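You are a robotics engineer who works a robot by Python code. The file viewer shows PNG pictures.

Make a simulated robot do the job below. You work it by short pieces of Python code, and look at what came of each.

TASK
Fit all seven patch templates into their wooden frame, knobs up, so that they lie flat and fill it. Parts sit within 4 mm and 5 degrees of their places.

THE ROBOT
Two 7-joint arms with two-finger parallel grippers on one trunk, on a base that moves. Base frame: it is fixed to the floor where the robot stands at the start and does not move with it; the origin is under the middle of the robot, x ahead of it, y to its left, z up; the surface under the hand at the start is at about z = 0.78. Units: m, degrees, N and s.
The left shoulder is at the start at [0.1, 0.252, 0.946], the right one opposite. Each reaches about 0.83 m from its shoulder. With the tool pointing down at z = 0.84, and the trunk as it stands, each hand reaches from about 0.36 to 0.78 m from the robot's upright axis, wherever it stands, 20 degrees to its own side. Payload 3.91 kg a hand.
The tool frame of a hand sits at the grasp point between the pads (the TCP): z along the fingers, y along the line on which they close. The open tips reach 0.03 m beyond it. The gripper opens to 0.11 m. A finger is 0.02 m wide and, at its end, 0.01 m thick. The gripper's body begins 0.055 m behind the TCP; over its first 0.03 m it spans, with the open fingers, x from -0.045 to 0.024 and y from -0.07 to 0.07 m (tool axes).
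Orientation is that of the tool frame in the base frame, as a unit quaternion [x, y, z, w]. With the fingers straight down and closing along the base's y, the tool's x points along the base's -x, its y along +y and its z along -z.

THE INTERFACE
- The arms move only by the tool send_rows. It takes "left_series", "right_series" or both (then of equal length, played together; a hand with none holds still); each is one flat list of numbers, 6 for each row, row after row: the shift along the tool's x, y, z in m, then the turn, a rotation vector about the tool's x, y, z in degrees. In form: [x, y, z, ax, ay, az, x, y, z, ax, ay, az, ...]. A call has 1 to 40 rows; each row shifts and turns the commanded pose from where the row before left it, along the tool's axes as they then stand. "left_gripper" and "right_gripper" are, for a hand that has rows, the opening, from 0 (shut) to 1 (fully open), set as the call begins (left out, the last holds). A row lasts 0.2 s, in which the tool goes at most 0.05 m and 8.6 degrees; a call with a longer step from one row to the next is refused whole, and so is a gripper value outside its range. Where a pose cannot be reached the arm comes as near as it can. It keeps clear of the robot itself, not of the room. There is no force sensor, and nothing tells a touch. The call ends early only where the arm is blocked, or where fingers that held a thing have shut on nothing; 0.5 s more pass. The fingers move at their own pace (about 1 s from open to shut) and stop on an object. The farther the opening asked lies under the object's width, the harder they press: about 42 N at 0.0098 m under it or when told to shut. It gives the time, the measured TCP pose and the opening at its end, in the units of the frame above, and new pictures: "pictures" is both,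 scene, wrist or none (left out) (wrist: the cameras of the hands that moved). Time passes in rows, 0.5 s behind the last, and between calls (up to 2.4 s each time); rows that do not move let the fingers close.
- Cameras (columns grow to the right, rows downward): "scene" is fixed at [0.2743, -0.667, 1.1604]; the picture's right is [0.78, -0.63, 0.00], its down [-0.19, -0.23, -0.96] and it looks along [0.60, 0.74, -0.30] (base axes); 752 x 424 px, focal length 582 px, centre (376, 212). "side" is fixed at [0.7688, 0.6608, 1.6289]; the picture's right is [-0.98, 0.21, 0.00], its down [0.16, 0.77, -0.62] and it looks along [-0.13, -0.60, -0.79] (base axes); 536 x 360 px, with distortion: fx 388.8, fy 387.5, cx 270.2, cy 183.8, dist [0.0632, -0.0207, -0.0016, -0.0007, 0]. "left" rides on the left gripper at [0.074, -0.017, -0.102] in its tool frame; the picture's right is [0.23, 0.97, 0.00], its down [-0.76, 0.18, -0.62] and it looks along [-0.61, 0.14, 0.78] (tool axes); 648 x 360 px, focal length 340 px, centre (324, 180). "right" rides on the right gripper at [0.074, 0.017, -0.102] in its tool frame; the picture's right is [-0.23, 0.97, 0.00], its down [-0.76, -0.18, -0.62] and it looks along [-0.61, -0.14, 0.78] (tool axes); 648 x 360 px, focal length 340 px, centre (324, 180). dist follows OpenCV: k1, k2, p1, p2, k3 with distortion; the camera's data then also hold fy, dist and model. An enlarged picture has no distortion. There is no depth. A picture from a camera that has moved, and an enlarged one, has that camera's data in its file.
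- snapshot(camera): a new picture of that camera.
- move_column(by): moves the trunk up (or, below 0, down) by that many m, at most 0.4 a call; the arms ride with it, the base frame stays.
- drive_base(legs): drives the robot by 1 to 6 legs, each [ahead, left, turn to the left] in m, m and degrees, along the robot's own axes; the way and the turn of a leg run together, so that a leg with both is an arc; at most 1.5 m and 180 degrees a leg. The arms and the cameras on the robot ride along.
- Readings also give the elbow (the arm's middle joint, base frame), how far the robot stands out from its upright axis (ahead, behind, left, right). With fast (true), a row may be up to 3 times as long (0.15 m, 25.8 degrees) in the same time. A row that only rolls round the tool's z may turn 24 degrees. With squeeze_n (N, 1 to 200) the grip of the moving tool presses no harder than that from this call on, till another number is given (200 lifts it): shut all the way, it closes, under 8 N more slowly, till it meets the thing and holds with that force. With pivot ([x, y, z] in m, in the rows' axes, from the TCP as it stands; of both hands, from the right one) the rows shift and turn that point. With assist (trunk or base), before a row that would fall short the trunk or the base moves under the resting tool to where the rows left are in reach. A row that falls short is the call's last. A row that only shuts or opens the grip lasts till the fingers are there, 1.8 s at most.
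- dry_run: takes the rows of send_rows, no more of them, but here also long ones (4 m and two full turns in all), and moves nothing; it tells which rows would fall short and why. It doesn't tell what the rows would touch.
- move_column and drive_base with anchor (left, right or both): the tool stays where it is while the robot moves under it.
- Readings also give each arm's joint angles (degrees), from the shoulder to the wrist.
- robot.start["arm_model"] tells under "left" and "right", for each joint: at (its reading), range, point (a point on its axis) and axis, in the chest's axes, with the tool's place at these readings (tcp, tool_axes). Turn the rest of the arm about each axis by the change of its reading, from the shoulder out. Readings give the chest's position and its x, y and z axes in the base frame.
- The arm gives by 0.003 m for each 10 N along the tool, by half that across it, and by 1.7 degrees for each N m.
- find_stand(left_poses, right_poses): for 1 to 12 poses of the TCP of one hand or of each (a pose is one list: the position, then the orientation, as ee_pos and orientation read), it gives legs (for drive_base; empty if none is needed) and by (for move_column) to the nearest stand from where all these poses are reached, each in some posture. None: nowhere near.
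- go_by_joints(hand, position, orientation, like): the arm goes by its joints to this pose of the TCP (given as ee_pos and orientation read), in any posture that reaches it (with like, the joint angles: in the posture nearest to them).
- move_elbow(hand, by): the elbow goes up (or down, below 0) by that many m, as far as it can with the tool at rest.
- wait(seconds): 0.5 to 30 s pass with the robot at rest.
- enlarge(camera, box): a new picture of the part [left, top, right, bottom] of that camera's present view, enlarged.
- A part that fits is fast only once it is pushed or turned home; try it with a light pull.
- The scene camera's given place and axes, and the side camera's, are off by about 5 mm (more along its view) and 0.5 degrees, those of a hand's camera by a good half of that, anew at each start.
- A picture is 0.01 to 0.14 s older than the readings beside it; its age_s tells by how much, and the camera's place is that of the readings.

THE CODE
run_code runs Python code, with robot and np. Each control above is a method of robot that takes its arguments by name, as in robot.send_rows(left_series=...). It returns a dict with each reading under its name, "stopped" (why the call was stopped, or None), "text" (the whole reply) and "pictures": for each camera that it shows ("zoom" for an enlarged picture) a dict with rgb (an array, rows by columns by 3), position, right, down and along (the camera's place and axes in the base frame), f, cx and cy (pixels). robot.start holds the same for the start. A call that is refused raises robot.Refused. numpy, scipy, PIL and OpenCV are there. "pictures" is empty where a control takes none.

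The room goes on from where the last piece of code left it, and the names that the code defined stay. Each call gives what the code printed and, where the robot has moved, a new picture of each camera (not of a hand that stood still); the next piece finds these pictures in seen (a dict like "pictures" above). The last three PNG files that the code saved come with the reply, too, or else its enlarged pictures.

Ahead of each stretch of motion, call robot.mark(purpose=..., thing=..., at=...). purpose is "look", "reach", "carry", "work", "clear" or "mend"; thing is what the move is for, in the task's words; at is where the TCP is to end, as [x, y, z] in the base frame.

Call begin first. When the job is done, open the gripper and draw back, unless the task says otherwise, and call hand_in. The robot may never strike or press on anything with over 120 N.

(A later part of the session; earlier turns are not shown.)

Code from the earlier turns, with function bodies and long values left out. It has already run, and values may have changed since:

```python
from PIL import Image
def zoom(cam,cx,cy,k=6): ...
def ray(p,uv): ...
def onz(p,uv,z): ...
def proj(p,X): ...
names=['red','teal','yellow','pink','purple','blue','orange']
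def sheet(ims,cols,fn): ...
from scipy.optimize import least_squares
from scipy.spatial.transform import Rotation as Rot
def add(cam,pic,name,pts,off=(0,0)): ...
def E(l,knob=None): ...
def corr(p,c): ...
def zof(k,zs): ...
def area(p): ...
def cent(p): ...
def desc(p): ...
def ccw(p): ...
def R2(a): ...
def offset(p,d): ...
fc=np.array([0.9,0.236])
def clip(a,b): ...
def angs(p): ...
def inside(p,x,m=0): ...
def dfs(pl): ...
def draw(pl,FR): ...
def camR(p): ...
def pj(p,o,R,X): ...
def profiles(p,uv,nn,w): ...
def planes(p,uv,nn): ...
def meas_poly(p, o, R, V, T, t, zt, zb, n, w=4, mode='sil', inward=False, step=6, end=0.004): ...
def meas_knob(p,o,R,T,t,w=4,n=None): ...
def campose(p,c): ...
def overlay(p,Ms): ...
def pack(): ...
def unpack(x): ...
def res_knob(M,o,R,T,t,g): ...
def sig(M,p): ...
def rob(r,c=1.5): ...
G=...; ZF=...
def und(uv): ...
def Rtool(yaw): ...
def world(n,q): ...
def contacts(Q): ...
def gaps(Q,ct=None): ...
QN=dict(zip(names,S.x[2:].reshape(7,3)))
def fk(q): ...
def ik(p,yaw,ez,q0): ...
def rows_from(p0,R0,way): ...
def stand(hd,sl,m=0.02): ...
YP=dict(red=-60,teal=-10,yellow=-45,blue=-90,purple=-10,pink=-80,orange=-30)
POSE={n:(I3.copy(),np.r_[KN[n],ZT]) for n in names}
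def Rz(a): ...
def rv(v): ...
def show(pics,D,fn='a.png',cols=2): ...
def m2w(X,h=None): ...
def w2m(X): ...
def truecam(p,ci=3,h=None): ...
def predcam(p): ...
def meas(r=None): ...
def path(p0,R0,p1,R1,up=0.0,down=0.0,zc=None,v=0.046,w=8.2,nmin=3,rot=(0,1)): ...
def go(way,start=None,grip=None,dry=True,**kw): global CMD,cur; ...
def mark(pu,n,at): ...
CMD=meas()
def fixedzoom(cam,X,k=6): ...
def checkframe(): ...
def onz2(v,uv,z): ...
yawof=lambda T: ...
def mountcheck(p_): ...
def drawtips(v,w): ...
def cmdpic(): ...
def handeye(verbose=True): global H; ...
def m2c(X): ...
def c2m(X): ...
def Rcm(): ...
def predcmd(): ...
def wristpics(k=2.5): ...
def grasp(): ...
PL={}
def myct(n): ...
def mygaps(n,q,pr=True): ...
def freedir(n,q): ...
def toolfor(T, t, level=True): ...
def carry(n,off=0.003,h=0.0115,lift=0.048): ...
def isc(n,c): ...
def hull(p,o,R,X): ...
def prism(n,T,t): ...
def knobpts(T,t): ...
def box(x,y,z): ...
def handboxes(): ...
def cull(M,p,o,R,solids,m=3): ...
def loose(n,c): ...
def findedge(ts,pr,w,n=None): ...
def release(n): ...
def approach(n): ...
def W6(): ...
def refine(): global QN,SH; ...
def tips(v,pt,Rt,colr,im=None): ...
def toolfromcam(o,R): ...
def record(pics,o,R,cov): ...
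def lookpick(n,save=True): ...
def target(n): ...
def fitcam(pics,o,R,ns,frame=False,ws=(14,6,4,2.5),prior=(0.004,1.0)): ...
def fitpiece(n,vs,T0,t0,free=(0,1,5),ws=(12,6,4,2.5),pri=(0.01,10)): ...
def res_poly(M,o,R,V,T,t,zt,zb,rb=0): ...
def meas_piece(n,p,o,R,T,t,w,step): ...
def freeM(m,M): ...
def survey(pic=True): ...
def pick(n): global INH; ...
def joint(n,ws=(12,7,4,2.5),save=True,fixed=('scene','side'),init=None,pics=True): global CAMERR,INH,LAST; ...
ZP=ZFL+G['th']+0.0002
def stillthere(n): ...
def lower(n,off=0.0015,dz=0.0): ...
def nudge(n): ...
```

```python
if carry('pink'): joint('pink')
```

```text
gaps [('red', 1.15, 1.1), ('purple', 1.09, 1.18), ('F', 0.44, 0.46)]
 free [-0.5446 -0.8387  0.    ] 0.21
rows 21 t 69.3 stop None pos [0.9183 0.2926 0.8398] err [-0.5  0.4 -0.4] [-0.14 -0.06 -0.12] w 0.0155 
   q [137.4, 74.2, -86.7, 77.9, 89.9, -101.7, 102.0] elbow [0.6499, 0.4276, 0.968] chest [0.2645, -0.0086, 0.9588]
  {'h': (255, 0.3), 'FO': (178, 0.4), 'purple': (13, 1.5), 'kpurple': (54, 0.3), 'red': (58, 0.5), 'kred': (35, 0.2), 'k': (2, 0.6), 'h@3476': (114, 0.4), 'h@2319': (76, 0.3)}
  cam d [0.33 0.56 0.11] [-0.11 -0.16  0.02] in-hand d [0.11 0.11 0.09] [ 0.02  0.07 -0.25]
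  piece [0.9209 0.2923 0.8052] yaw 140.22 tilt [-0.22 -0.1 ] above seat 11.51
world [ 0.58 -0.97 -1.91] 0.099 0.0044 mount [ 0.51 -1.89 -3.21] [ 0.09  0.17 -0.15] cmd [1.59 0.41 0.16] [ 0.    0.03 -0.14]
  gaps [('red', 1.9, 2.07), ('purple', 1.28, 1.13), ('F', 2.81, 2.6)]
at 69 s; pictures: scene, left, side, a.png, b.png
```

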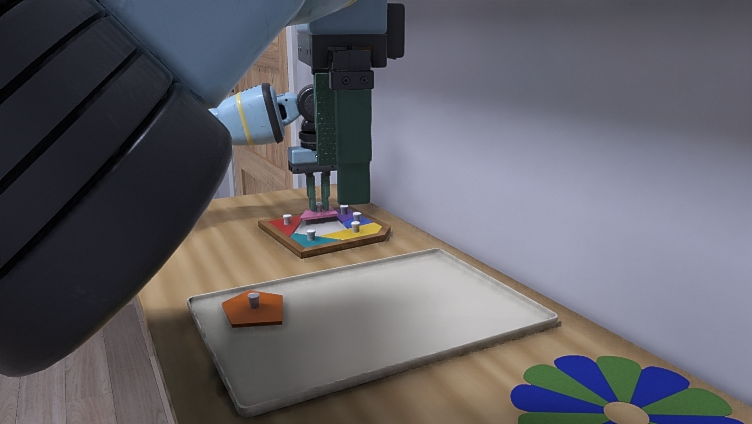

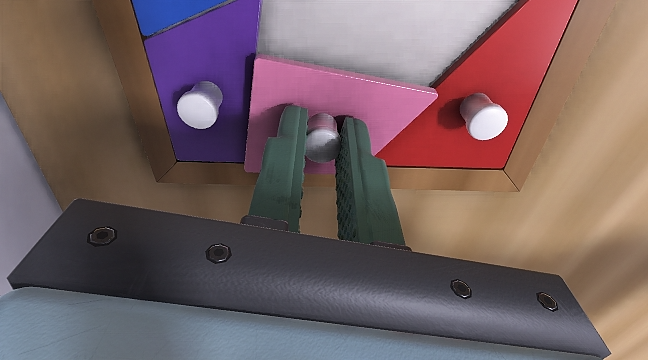

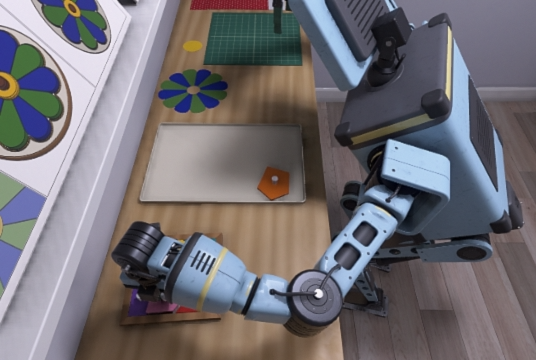

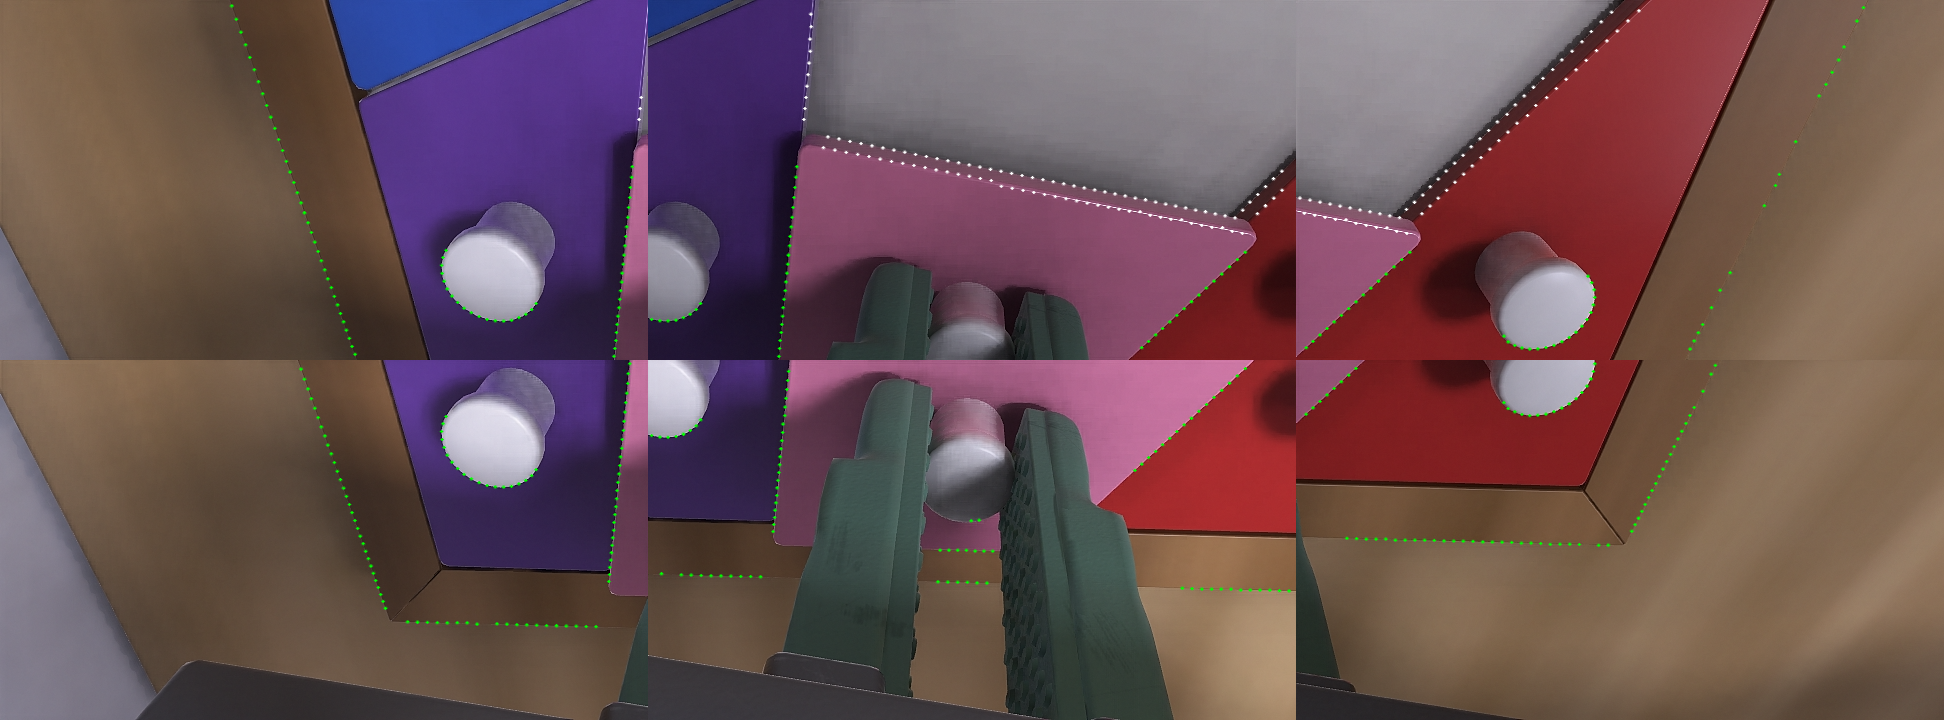

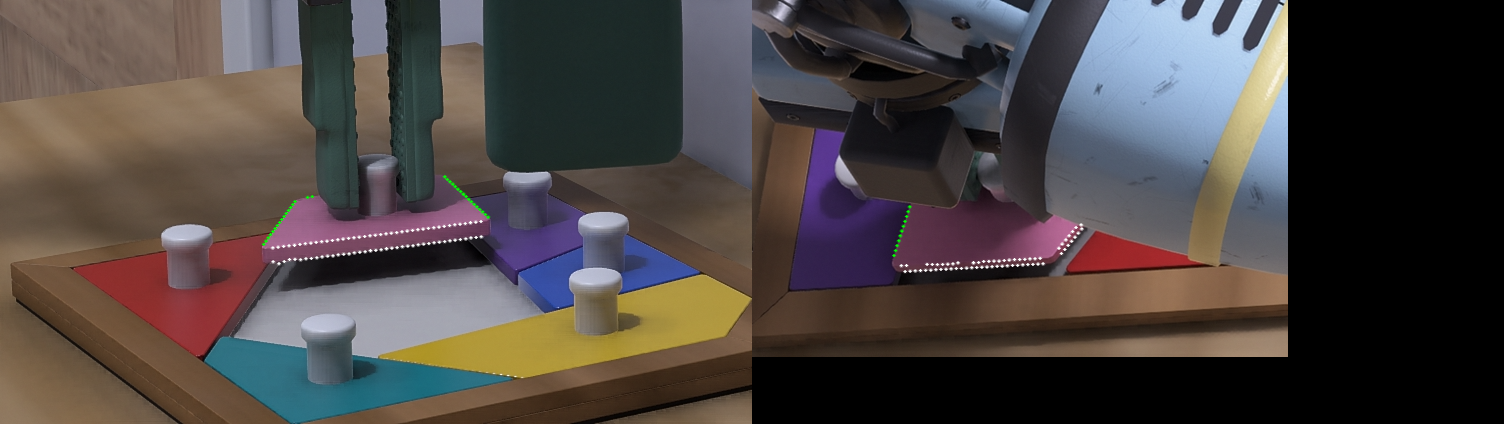

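```python
if lower('pink',off=0.002,dz=-0.0001): joint('pink',ws=(6,4,2.5),init=CAMERR,save=False,pics=False)
sheet([fixedzoom('scene',LAST[1])[0]['rgb'],zoom('left',324,110,k=2)['rgb']],2,'b.png')
```

```text
entry [-1.     -1.7321  0.    ]  gaps [('red', 1.68, 1.62), ('purple', 1.48, 1.56), ('F', 2.3, 2.31)]
 correction [  0.83   2.12 -11.66] 0.23
rows 5 t 70.8 stop None pos [0.9202 0.2957 0.8283] err [ 0.5  1.4 -0.3] [-0.14 -0.06  0.07] w 0.0155 
   q [136.0, 74.5, -86.9, 78.0, 89.8, -100.2, 102.1] elbow [0.6461, 0.4268, 0.9615] chest [0.2645, -0.0086, 0.9588]
  {'h': (251, 0.3), 'FO': (168, 0.3), 'purple': (108, 0.6), 'kpurple': (48, 0.5), 'red': (108, 0.5), 'kred': (27, 0.1), 'k': (3, 0.5), 'h@3476': (109, 0.4), 'k@3476': (7, 0.3), 'h@2319': (45, 0.3)}
  cam d [0.63 0.42 0.39] [-0.06 -0.12  0.18] in-hand d [-0.02 -0.02 -0.03] [ 0.01 -0.05 -0.06]
  piece [0.9218 0.2944 0.7939] yaw 140.55 tilt [-0.25 -0.15] above seat 0.22
  gaps [('red', 1.29, 1.14), ('purple', 0.98, 1.17), ('F', 0.37, 0.49)]
at 71 s; pictures: scene, left, side, b.png
```

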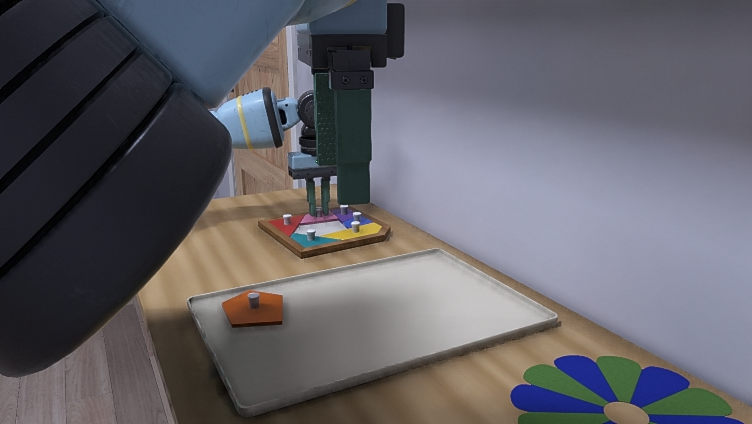

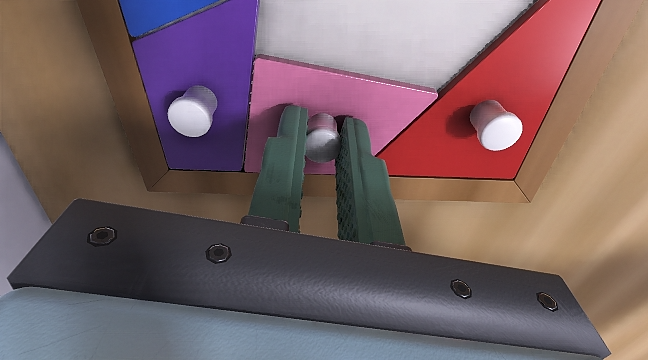

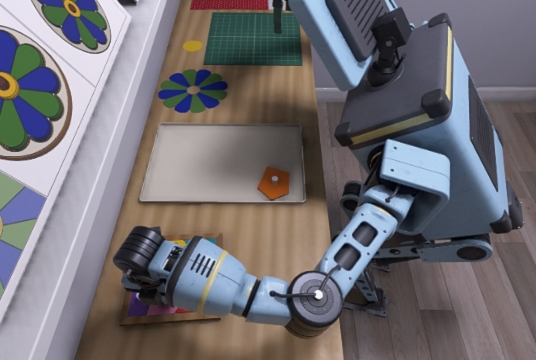

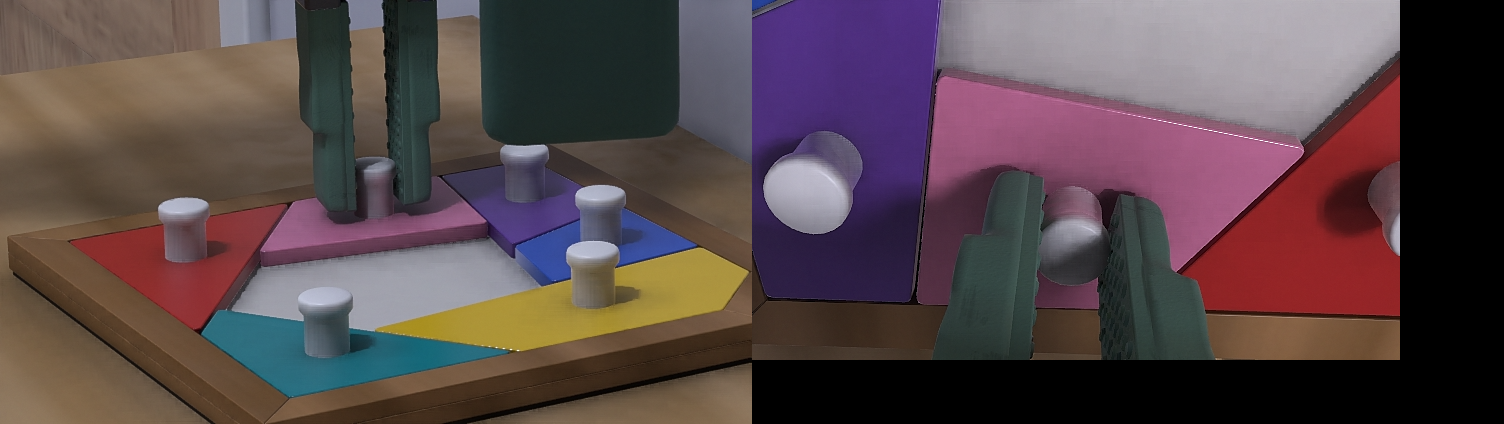

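```python
YP.update(orange=-30)
if release('pink') and approach('orange'):
    checkframe();survey()
    if stillthere('orange'): print(pick('orange'))
mygaps('orange',target('orange'))
```

```text
rows 1 t 71.3 stop None pos [0.9217 0.2957 0.8276] err [ 2.   1.4 -1. ] [-0.05  0.01  0.07] w 0.0326 
   q [135.9, 74.6, -86.9, 78.1, 89.8, -100.1, 102.1] elbow [0.6461, 0.4268, 0.9615] chest [0.2645, -0.0085, 0.9588]
rows 16 t 74.9 stop None pos [0.618  0.0151 0.8432] err [-0.2  2.1 -2.3] [-0.2  -0.3  -0.02] w 0.0326 
   q [137.3, 49.8, -81.4, 134.4, 104.6, -96.9, 83.8] elbow [0.7145, 0.3032, 0.9858] chest [0.2655, -0.0084, 0.9619]
  frame n 952 inl 0.68 shift [0.   0.02] -0.06
red [('p', 29, 0.2), ('k', 19, 0.4), ('p', 27, 0.9), ('k', 19, 0.7)] moved [-0.01 -0.01  0.05] -0.01 off nominal [-0.48 -0.31 -0.05]
teal [('k', 19, 0.1), ('p', 14, 0.2), ('k', 18, 0.5)] moved [ 0.01 -0.07 -0.11] -0.08 off nominal [-0.04 -0.21  0.11]
yellow [('p', 67, 0.1), ('k', 19, 0.4), ('p', 35, 0.3), ('k', 18, 0.4)] moved [-0.09  0.06 -0.1 ] 0.02 off nominal [ 0.5  -0.49  0.18]
blue [('p', 40, 0.2), ('k', 19, 0.3), ('p', 20, 0.4), ('k', 18, 0.1)] moved [ 0.02 -0.01  0.03] -0.02 off nominal [ 0.47 -0.01 -0.1 ]
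purple [('p', 21, 0.6), ('k', 19, 0.2), ('p', 12, 0.2), ('k', 10, 0.4)] moved [-0.   -0.02  0.01] -0.07 off nominal [ 0.57  0.12 -0.14]
pink [('p', 40, 0.1), ('k', 19, 0.6), ('p', 80, 0.3), ('k', 18, 0.7)] moved [-0.27 -0.02 -0.1 ] 0.27 off nominal [0.36 0.46 0.38]
red  gaps [('teal', 1.27, 1.2), ('pink', 1.33, 0.91), ('F', 1.46, 1.38), ('F', 0.63, 0.53)]
teal  gaps [('red', 1.27, 1.2), ('yellow', 1.23, 1.17), ('F', 0.94, 1.07), ('F', 0.76, 0.91)]
yellow  gaps [('teal', 1.23, 1.17), ('blue', 1.23, 1.53), ('F', 0.48, 0.71), ('F', 0.34, 0.46), ('F', 0.46, 0.55)]
blue  gaps [('yellow', 1.23, 1.53), ('purple', 1.16, 1.12), ('F', 0.59, 0.5)]
purple  gaps [('pink', 1.08, 1.63), ('blue', 1.16, 1.12), ('F', 0.53, 0.38), ('F', 0.88, 0.79)]
pink  gaps [('red', 1.33, 0.91), ('purple', 1.08, 1.63), ('F', 0.25, 0.63)]
  orange n 227 inl 1.0 med 0.21 d [-0.06  0.03  0.  ] [0.   0.   0.02]
 fitcam n 356 inl 1.0 med 0.25 d [ 0.14  0.6  -1.72] [-0.15 -0.07  0.08] {-1.0: 1.04, 0.0: -0.08, 1.0: 0.21, 1.01: 1.25}
world [ 0.59 -0.99 -1.99] 0.111 0.0046 mount [ 0.52 -1.84 -3.19] [ 0.1   0.17 -0.16] cmd [1.64 0.39 0.01] [-0.   -0.01 -0.13]
 knob in tool [ 0.5  -0.49 55.74]
rows 3 t 75.8 stop None pos [0.6185 0.0147 0.8233] err [ 0.8  2.4 -1.6] [-0.2  -0.3  -0.02] w 0.0326 
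   q [137.2, 50.3, -84.4, 135.4, 102.2, -94.5, 83.9] elbow [0.7164, 0.304, 0.983] chest [0.2655, -0.0086, 0.9572]
 fitcam n 325 inl 1.0 med 0.29 d [ 0.59  0.8  -0.63] [-0.18  0.01  0.17] {-1.0: 1.26, 0.0: -0.06, 1.0: 0.08, 1.01: 1.3}
world [ 0.58 -0.97 -2.09] 0.117 0.0048 mount [ 0.52 -1.84 -3.11] [ 0.11  0.18 -0.17] cmd [ 1.63  0.43 -0.03] [-0.01 -0.03 -0.13]
 knob in tool [ 0.61 -0.03 36.1 ]
rows 1 t 77.2 stop None pos [0.6185 0.0148 0.8232] err [ 0.8  2.5 -1.7] [-0.2  -0.3  -0.02] w 0.0159 
   q [137.2, 50.3, -84.4, 135.4, 102.2, -94.5, 83.9] elbow [0.7159, 0.3065, 0.9793] chest [0.2655, -0.0086, 0.9572]
  orange n 328 inl 1.0 med 0.26 d [0.35 0.2  0.13] [ 0.02 -0.    0.  ]
 held in tool [ 0.4   0.31 35.97]
True
  gaps [('red', 1.38, 1.11), ('teal', 1.29, 1.19), ('yellow', 1.6, 1.54), ('pink', 1.33, 1.56), ('purple', 1.49, 1.33), ('blue', 1.4, 1.18)]
at 77 s; pictures: scene, left, side, c.png, a.png
```

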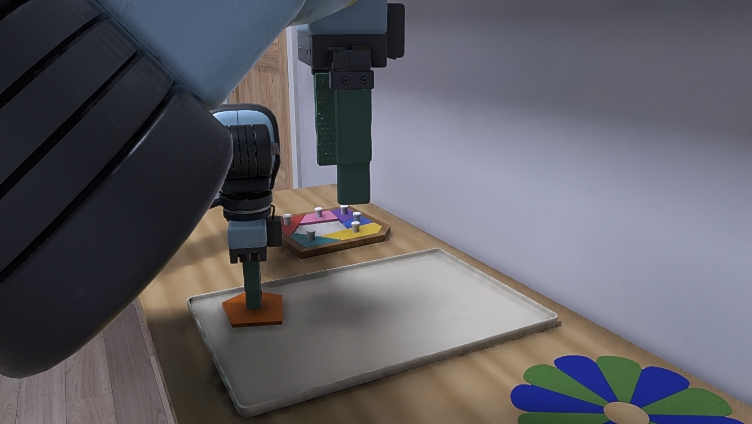

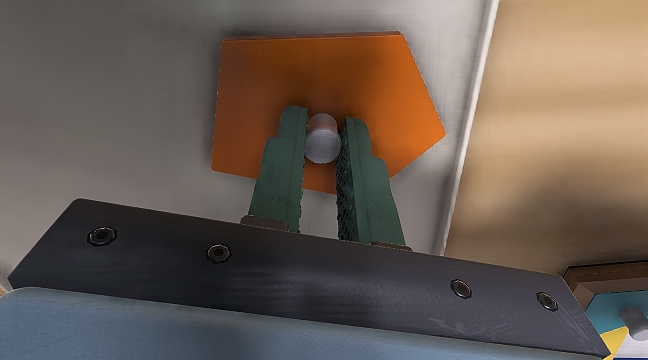

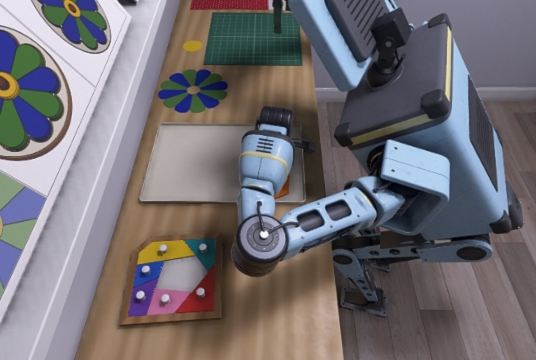

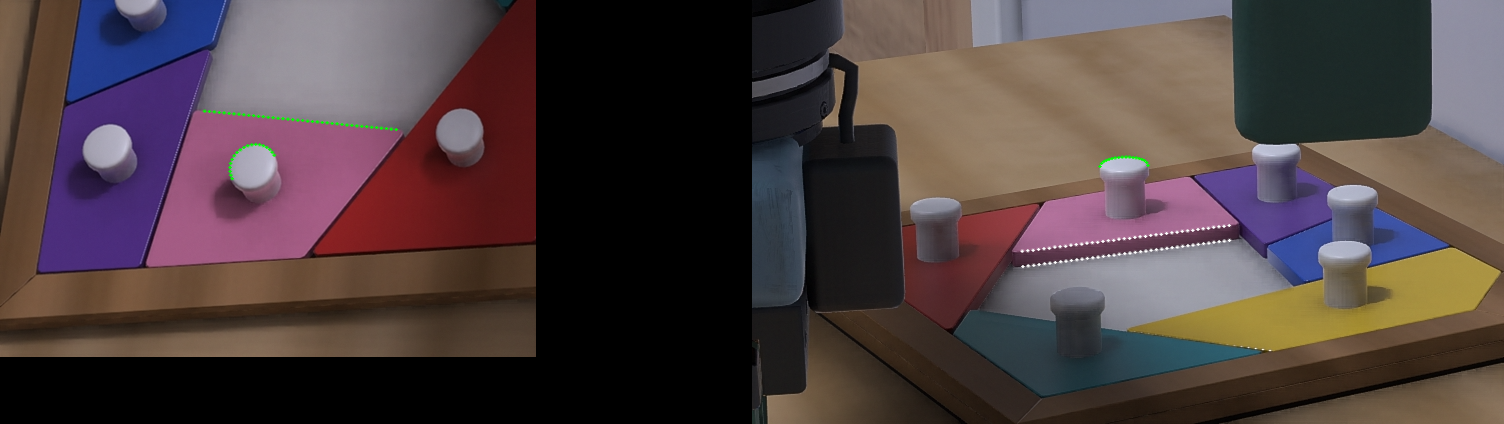

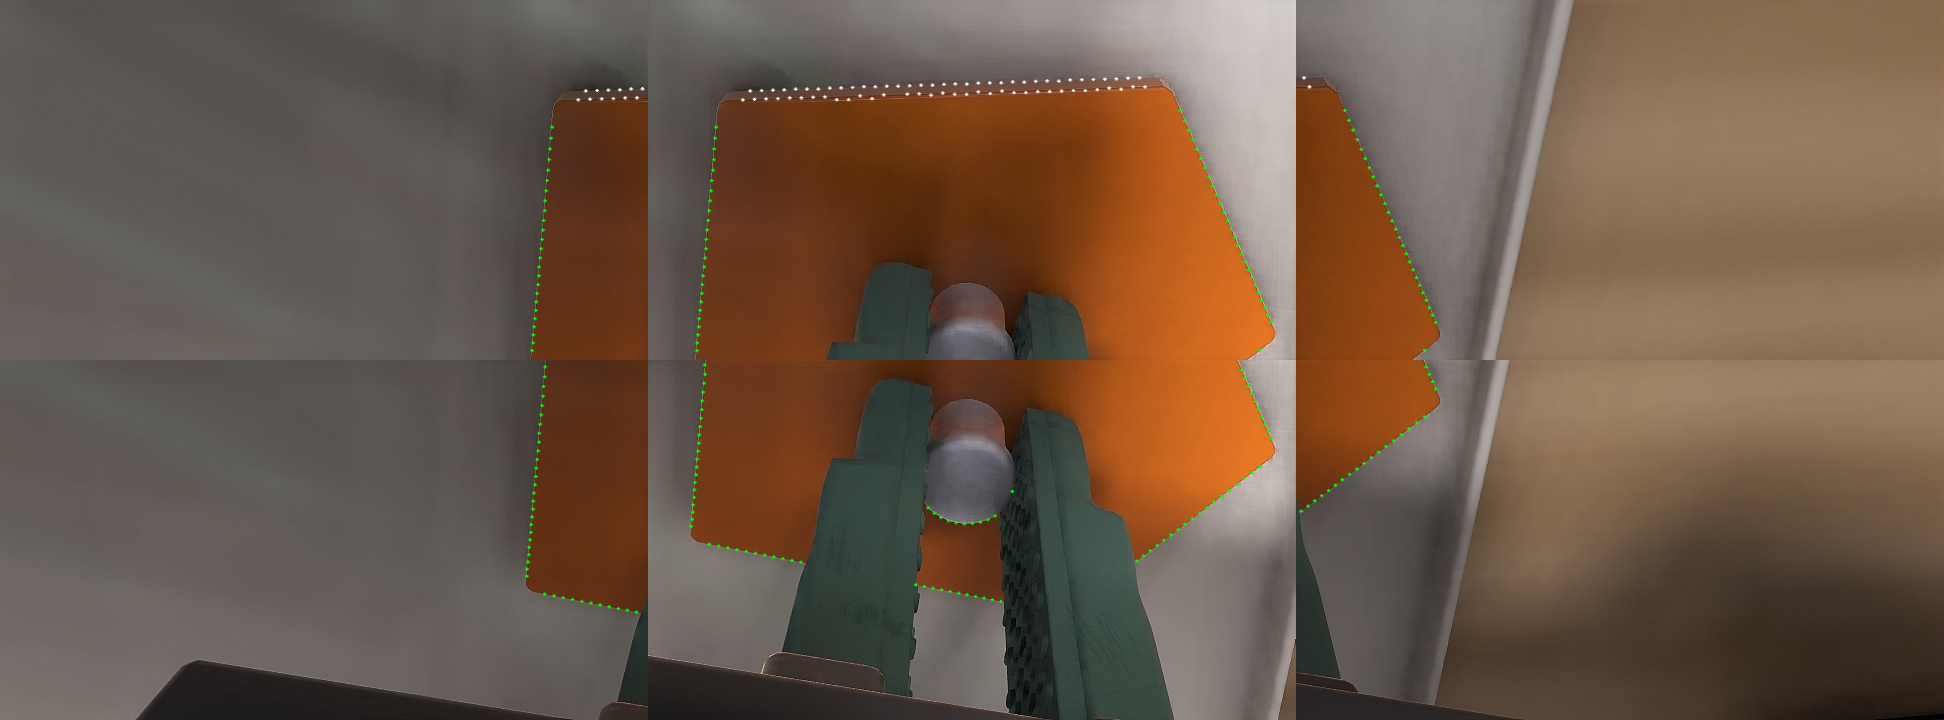

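```python
if carry('orange',off=0,h=0.0105): joint('orange')
```

```text
gaps [('red', 1.38, 1.11), ('teal', 1.29, 1.19), ('yellow', 1.6, 1.54), ('pink', 1.33, 1.56), ('purple', 1.49, 1.33), ('blue', 1.4, 1.18)]
 free [0. 0. 0.] -0.7
rows 17 t 81.1 stop None pos [0.8859 0.236  0.8382] err [ 1.1  0.2 -0.5] [ 0.1  -0.22 -0.26] w 0.0158 
   q [137.3, 73.8, -86.8, 90.0, 92.2, -101.4, 117.9] elbow [0.6485, 0.4237, 0.9656] chest [0.2647, -0.0078, 0.9581]
  {'h': (300, 0.3), 'FO': (133, 0.4), 'yellow': (42, 0.4), 'kblue': (38, 0.5), 'teal': (58, 2.0), 'FI': (17, 0.8), 'kteal': (13, 0.7), 'kpurple': (1, 1.1), 'k': (8, 0.9), 'kred': (4, 2.3), 'h@3504': (148, 0.3), 'k@3504': (6, 0.3), 'h@2316': (115, 0.3)}
  cam d [-0.52 -0.7  -0.11] [ 0.2  -0.46 -0.07] in-hand d [ 0.02 -0.18  0.3 ] [-0.24 -0.02 -0.07]
  piece [0.8865 0.2357 0.8047] yaw 103.45 tilt [-0.28  0.06] above seat 10.97
world [ 0.51 -0.97 -2.07] 0.12 0.0047 mount [ 0.54 -1.89 -3.15] [ 0.1   0.17 -0.18] cmd [1.63 0.42 0.  ] [-0.   -0.05 -0.13]
  gaps [('red', 2.08, 1.94), ('teal', 1.68, 1.7), ('yellow', 1.12, 1.24), ('pink', 1.42, 1.84), ('purple', 0.6, 0.5), ('blue', 0.57, 0.44)]
at 81 s; pictures: scene, left, side, a.png, b.png
```

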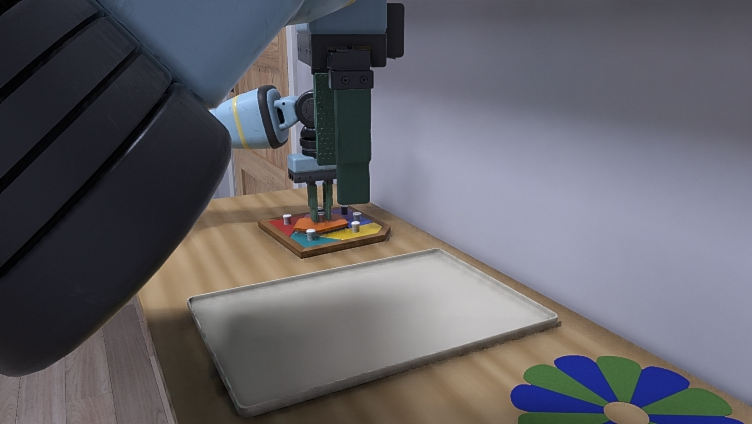

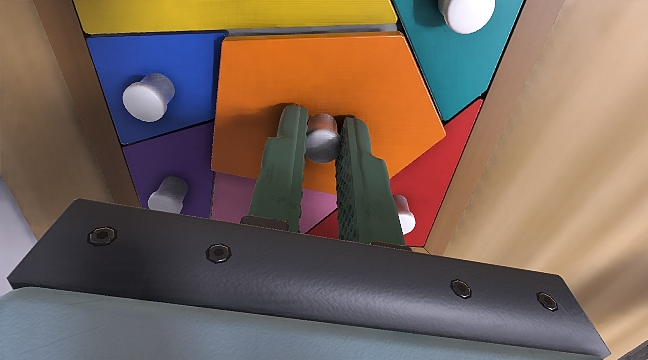

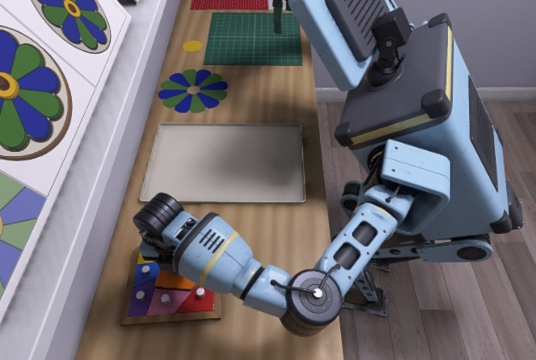

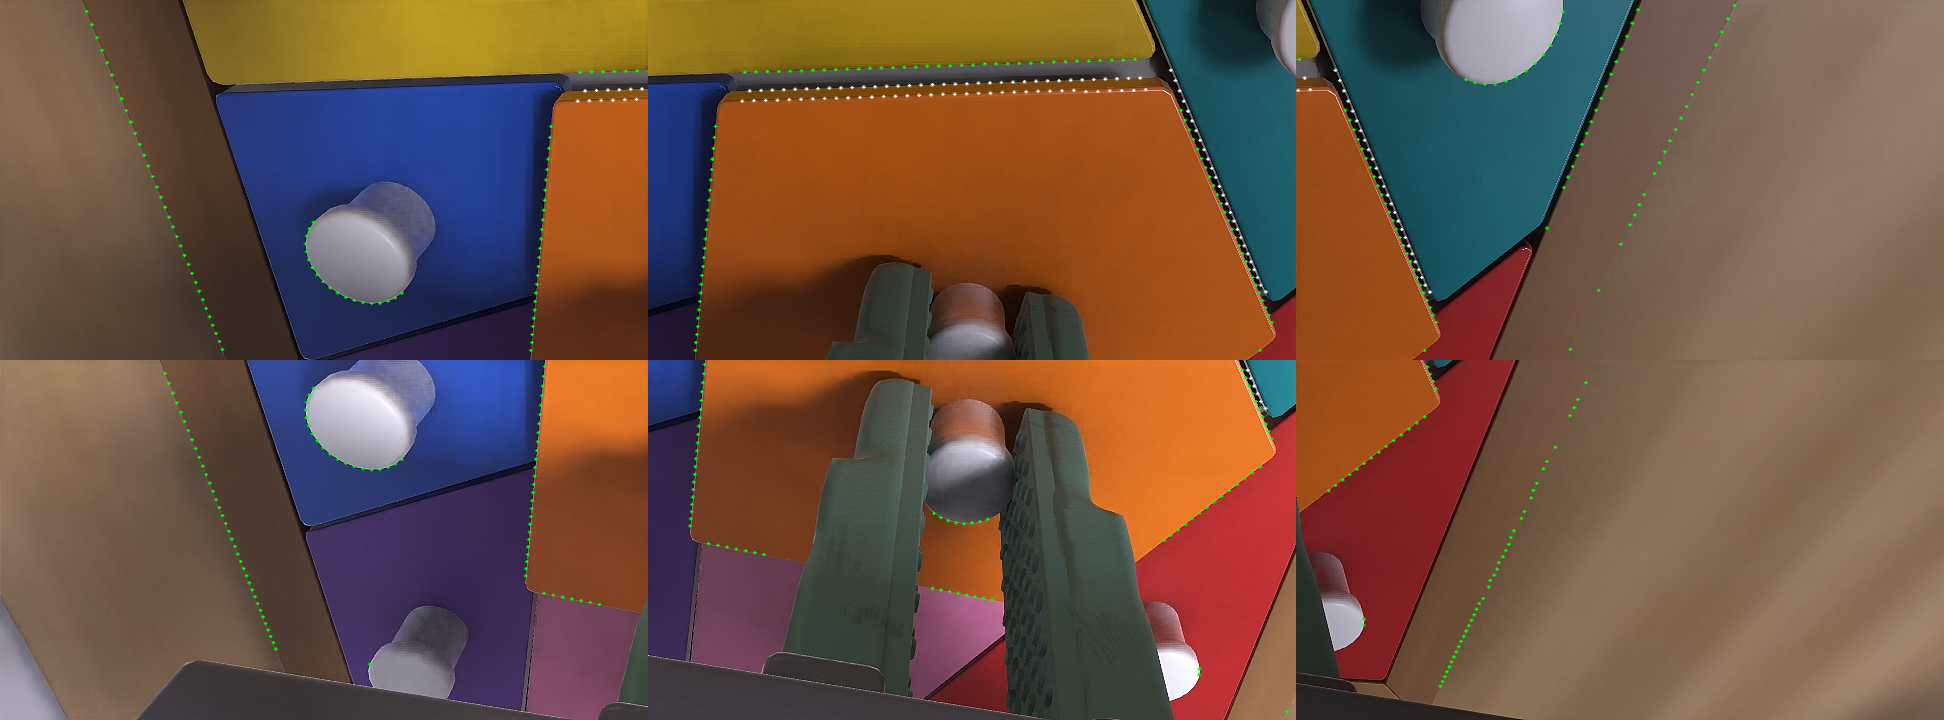

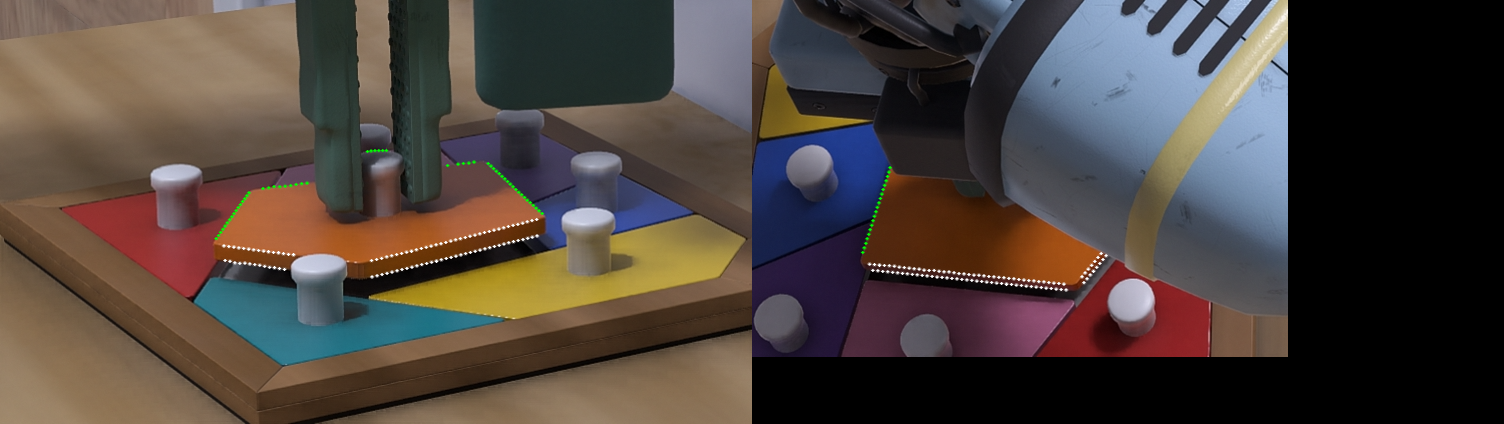

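```python
if lower('orange',off=0.0001,dz=-0.0001): joint('orange',ws=(6,4,2.5),init=CAMERR,save=False,pics=False)
sheet([fixedzoom('scene',LAST[1])[0]['rgb'],zoom('left',324,110,k=2)['rgb']],2,'b.png')
```

```text
entry [-0.    -0.075  0.   ]  gaps [('red', 1.43, 1.16), ('teal', 1.25, 1.15), ('yellow', 1.52, 1.47), ('pink', 1.4, 1.63), ('purple', 1.47, 1.31), ('blue', 1.38, 1.16)]
 correction [ -0.72   0.4  -11.12] 0.14
rows 5 t 82.2 stop None pos [0.885  0.2368 0.8292] err [1.  0.6 1.6] [ 0.1  -0.22 -0.4 ] w 0.0158 
   q [136.0, 74.2, -87.0, 90.7, 91.9, -100.0, 118.1] elbow [0.6446, 0.4239, 0.9616] chest [0.2648, -0.0079, 0.9581]
  {'h': (252, 0.2), 'FO': (123, 0.4), 'kyellow': (9, 2.1), 'blue': (60, 0.5), 'kblue': (38, 0.5), 'purple': (16, 0.7), 'red': (28, 0.6), 'teal': (42, 2.5), 'FI': (17, 0.7), 'kteal': (16, 0.2), 'pink': (24, 0.1), 'k': (6, 1.7), 'h@3478': (98, 1.1), 'k@3478': (5, 0.2), 'h@2316': (67, 0.7)}
  cam d [-0.1  -1.49  0.24] [ 0.27 -0.22 -0.25] in-hand d [-0.01  0.   -0.02] [ 0.41 -0.14 -0.  ]
  piece [0.886  0.2354 0.794 ] yaw 103.4 tilt [-0.21 -0.43] above seat 0.35
  gaps [('red', 1.87, 1.79), ('teal', 1.05, 1.13), ('yellow', 0.79, 0.96), ('pink', 1.83, 2.32), ('purple', 0.98, 0.9), ('blue', 0.97, 0.88)]
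at 82 s; pictures: scene, left, side, b.png
```

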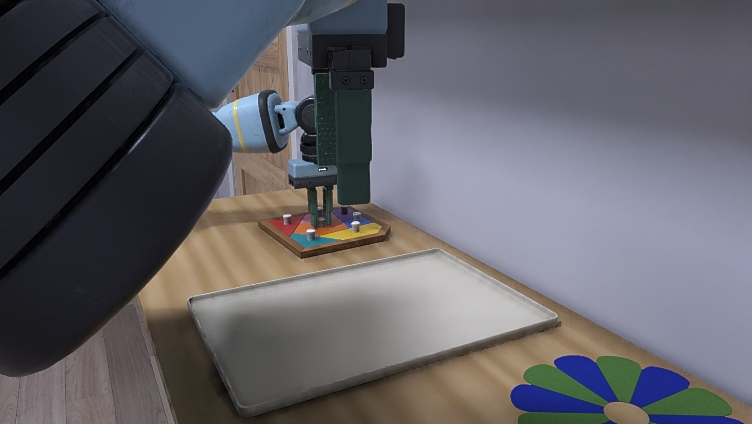

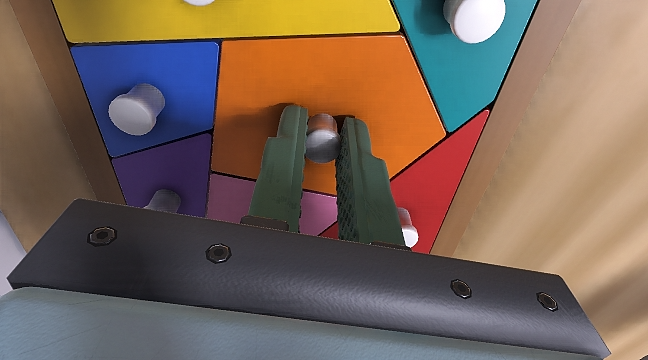

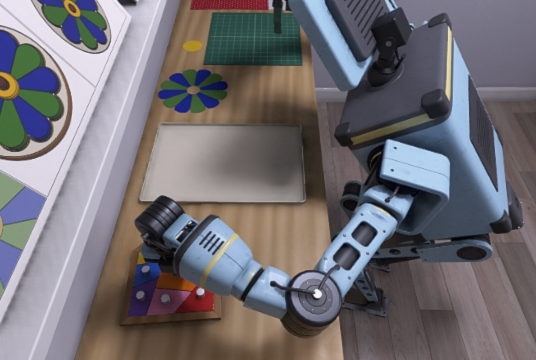

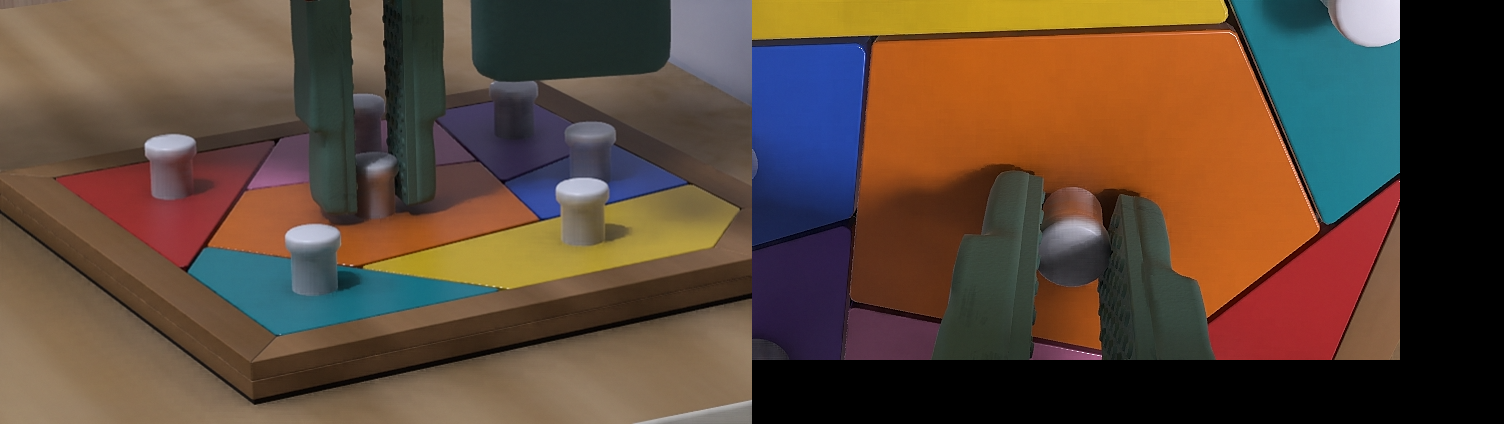

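```python
if release('orange'):
    pe=np.array([0.74,0.06,0.95]);mark('clear','orange',pe)
    go(path(*CMD,pe,Rtool(35),up=0.06),grip=0.6)
checkframe()
for m in names:
    vs=[fixedzoom(c,POSE[m][1]) for c in('side','scene')];T,t0=POSE[m];x=np.zeros(3)
    for w in(5,3):
        D=[(p,o,R,meas_knob(p,o,R,T,t0+x,w)) for p,o,R in vs]
        x=least_squares(lambda x:np.r_[np.concatenate([rob(res_knob(M,o,R,T,t0+x,G)/sig(M,p)) for p,o,R,M in D]),x/0.003],x,x_scale=0.001).x
    t=t0+x;print(m,[len(d[3]) for d in D],'off place mm',((t[:2]-QN[m][:2])*1000).round(2),'height mm',round((t[2]-ZP)*1000,2),'turn',round(np.degrees(PL[m][2]-QN[m][2]),2))
Image.fromarray(fixedzoom('side',np.r_[fc,ZF],k=3.2)[0]['rgb']).save('a.png');Image.fromarray(fixedzoom('scene',np.r_[fc,ZF],k=5)[0]['rgb']).save('b.png')
```

```text
rows 1 t 82.8 stop None pos [0.885  0.2368 0.8292] err [1.  0.6 1.6] [ 0.1  -0.22 -0.4 ] w 0.0328 
   q [136.0, 74.2, -87.0, 90.6, 91.9, -100.0, 118.0] elbow [0.6446, 0.4239, 0.9616] chest [0.2648, -0.0079, 0.9581]
rows 10 t 85.2 stop None pos [0.7398 0.0612 0.9491] err [-0.2  1.2 -0.9] [-0.18 -0.18 -0.34] w 0.0656 
   q [147.9, 55.8, -79.0, 109.7, 110.0, -110.8, 121.3] elbow [0.6955, 0.3443, 1.0176] chest [0.2658, -0.0092, 0.9576]
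  frame n 988 inl 0.74 shift [0.03 0.05] -0.03
red [19, 19] off place mm [-0.44 -0.33] height mm 0.02 turn -0.05
teal [19, 19] off place mm [-0.06 -0.1 ] height mm 0.0 turn 0.11
yellow [19, 18] off place mm [ 0.57 -0.62] height mm 0.03 turn 0.18
pink [19, 18] off place mm [0.56 0.59] height mm 0.01 turn 0.38
purple [19, 8] off place mm [0.6  0.12] height mm 0.05 turn -0.14
blue [19, 18] off place mm [ 0.57 -0.03] height mm 0.09 turn -0.1
orange [19, 15] off place mm [ 0.34 -0.54] height mm 0.08 turn 0.04
at 85 s; pictures: scene, left, side, a.png, b.png
```

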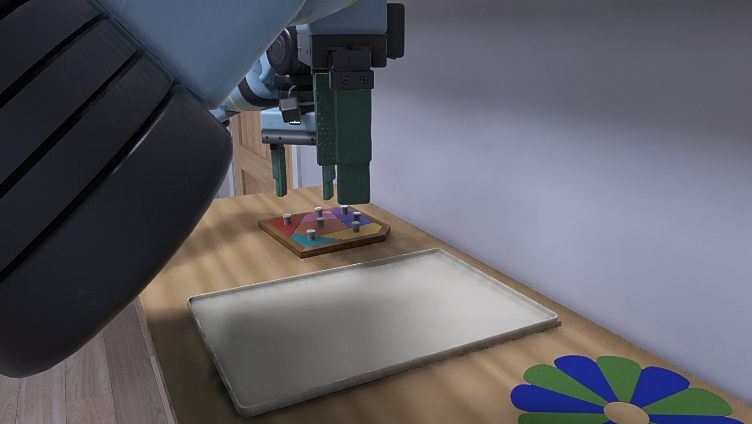

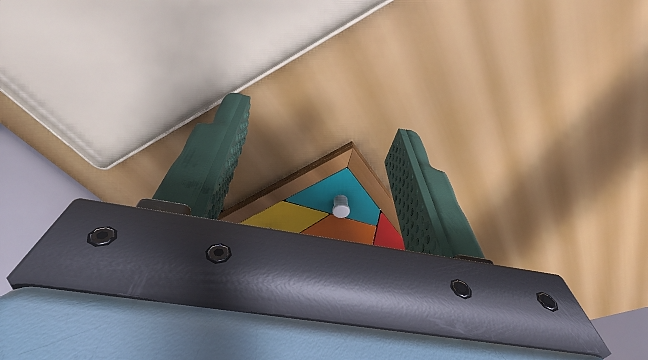

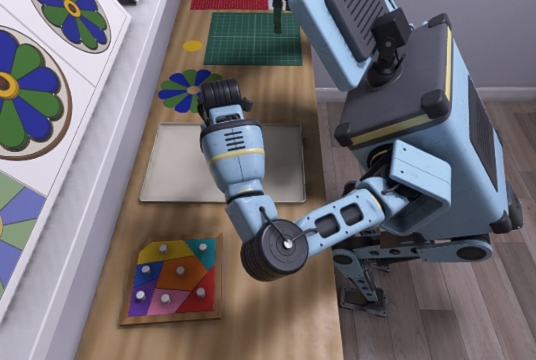

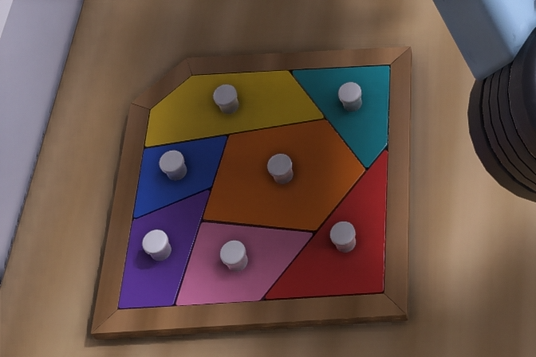

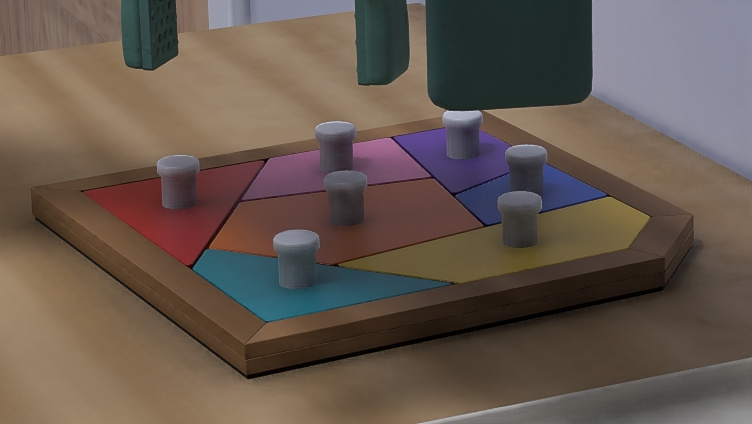

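Request:
hand_in()

```text
Handed in.
```

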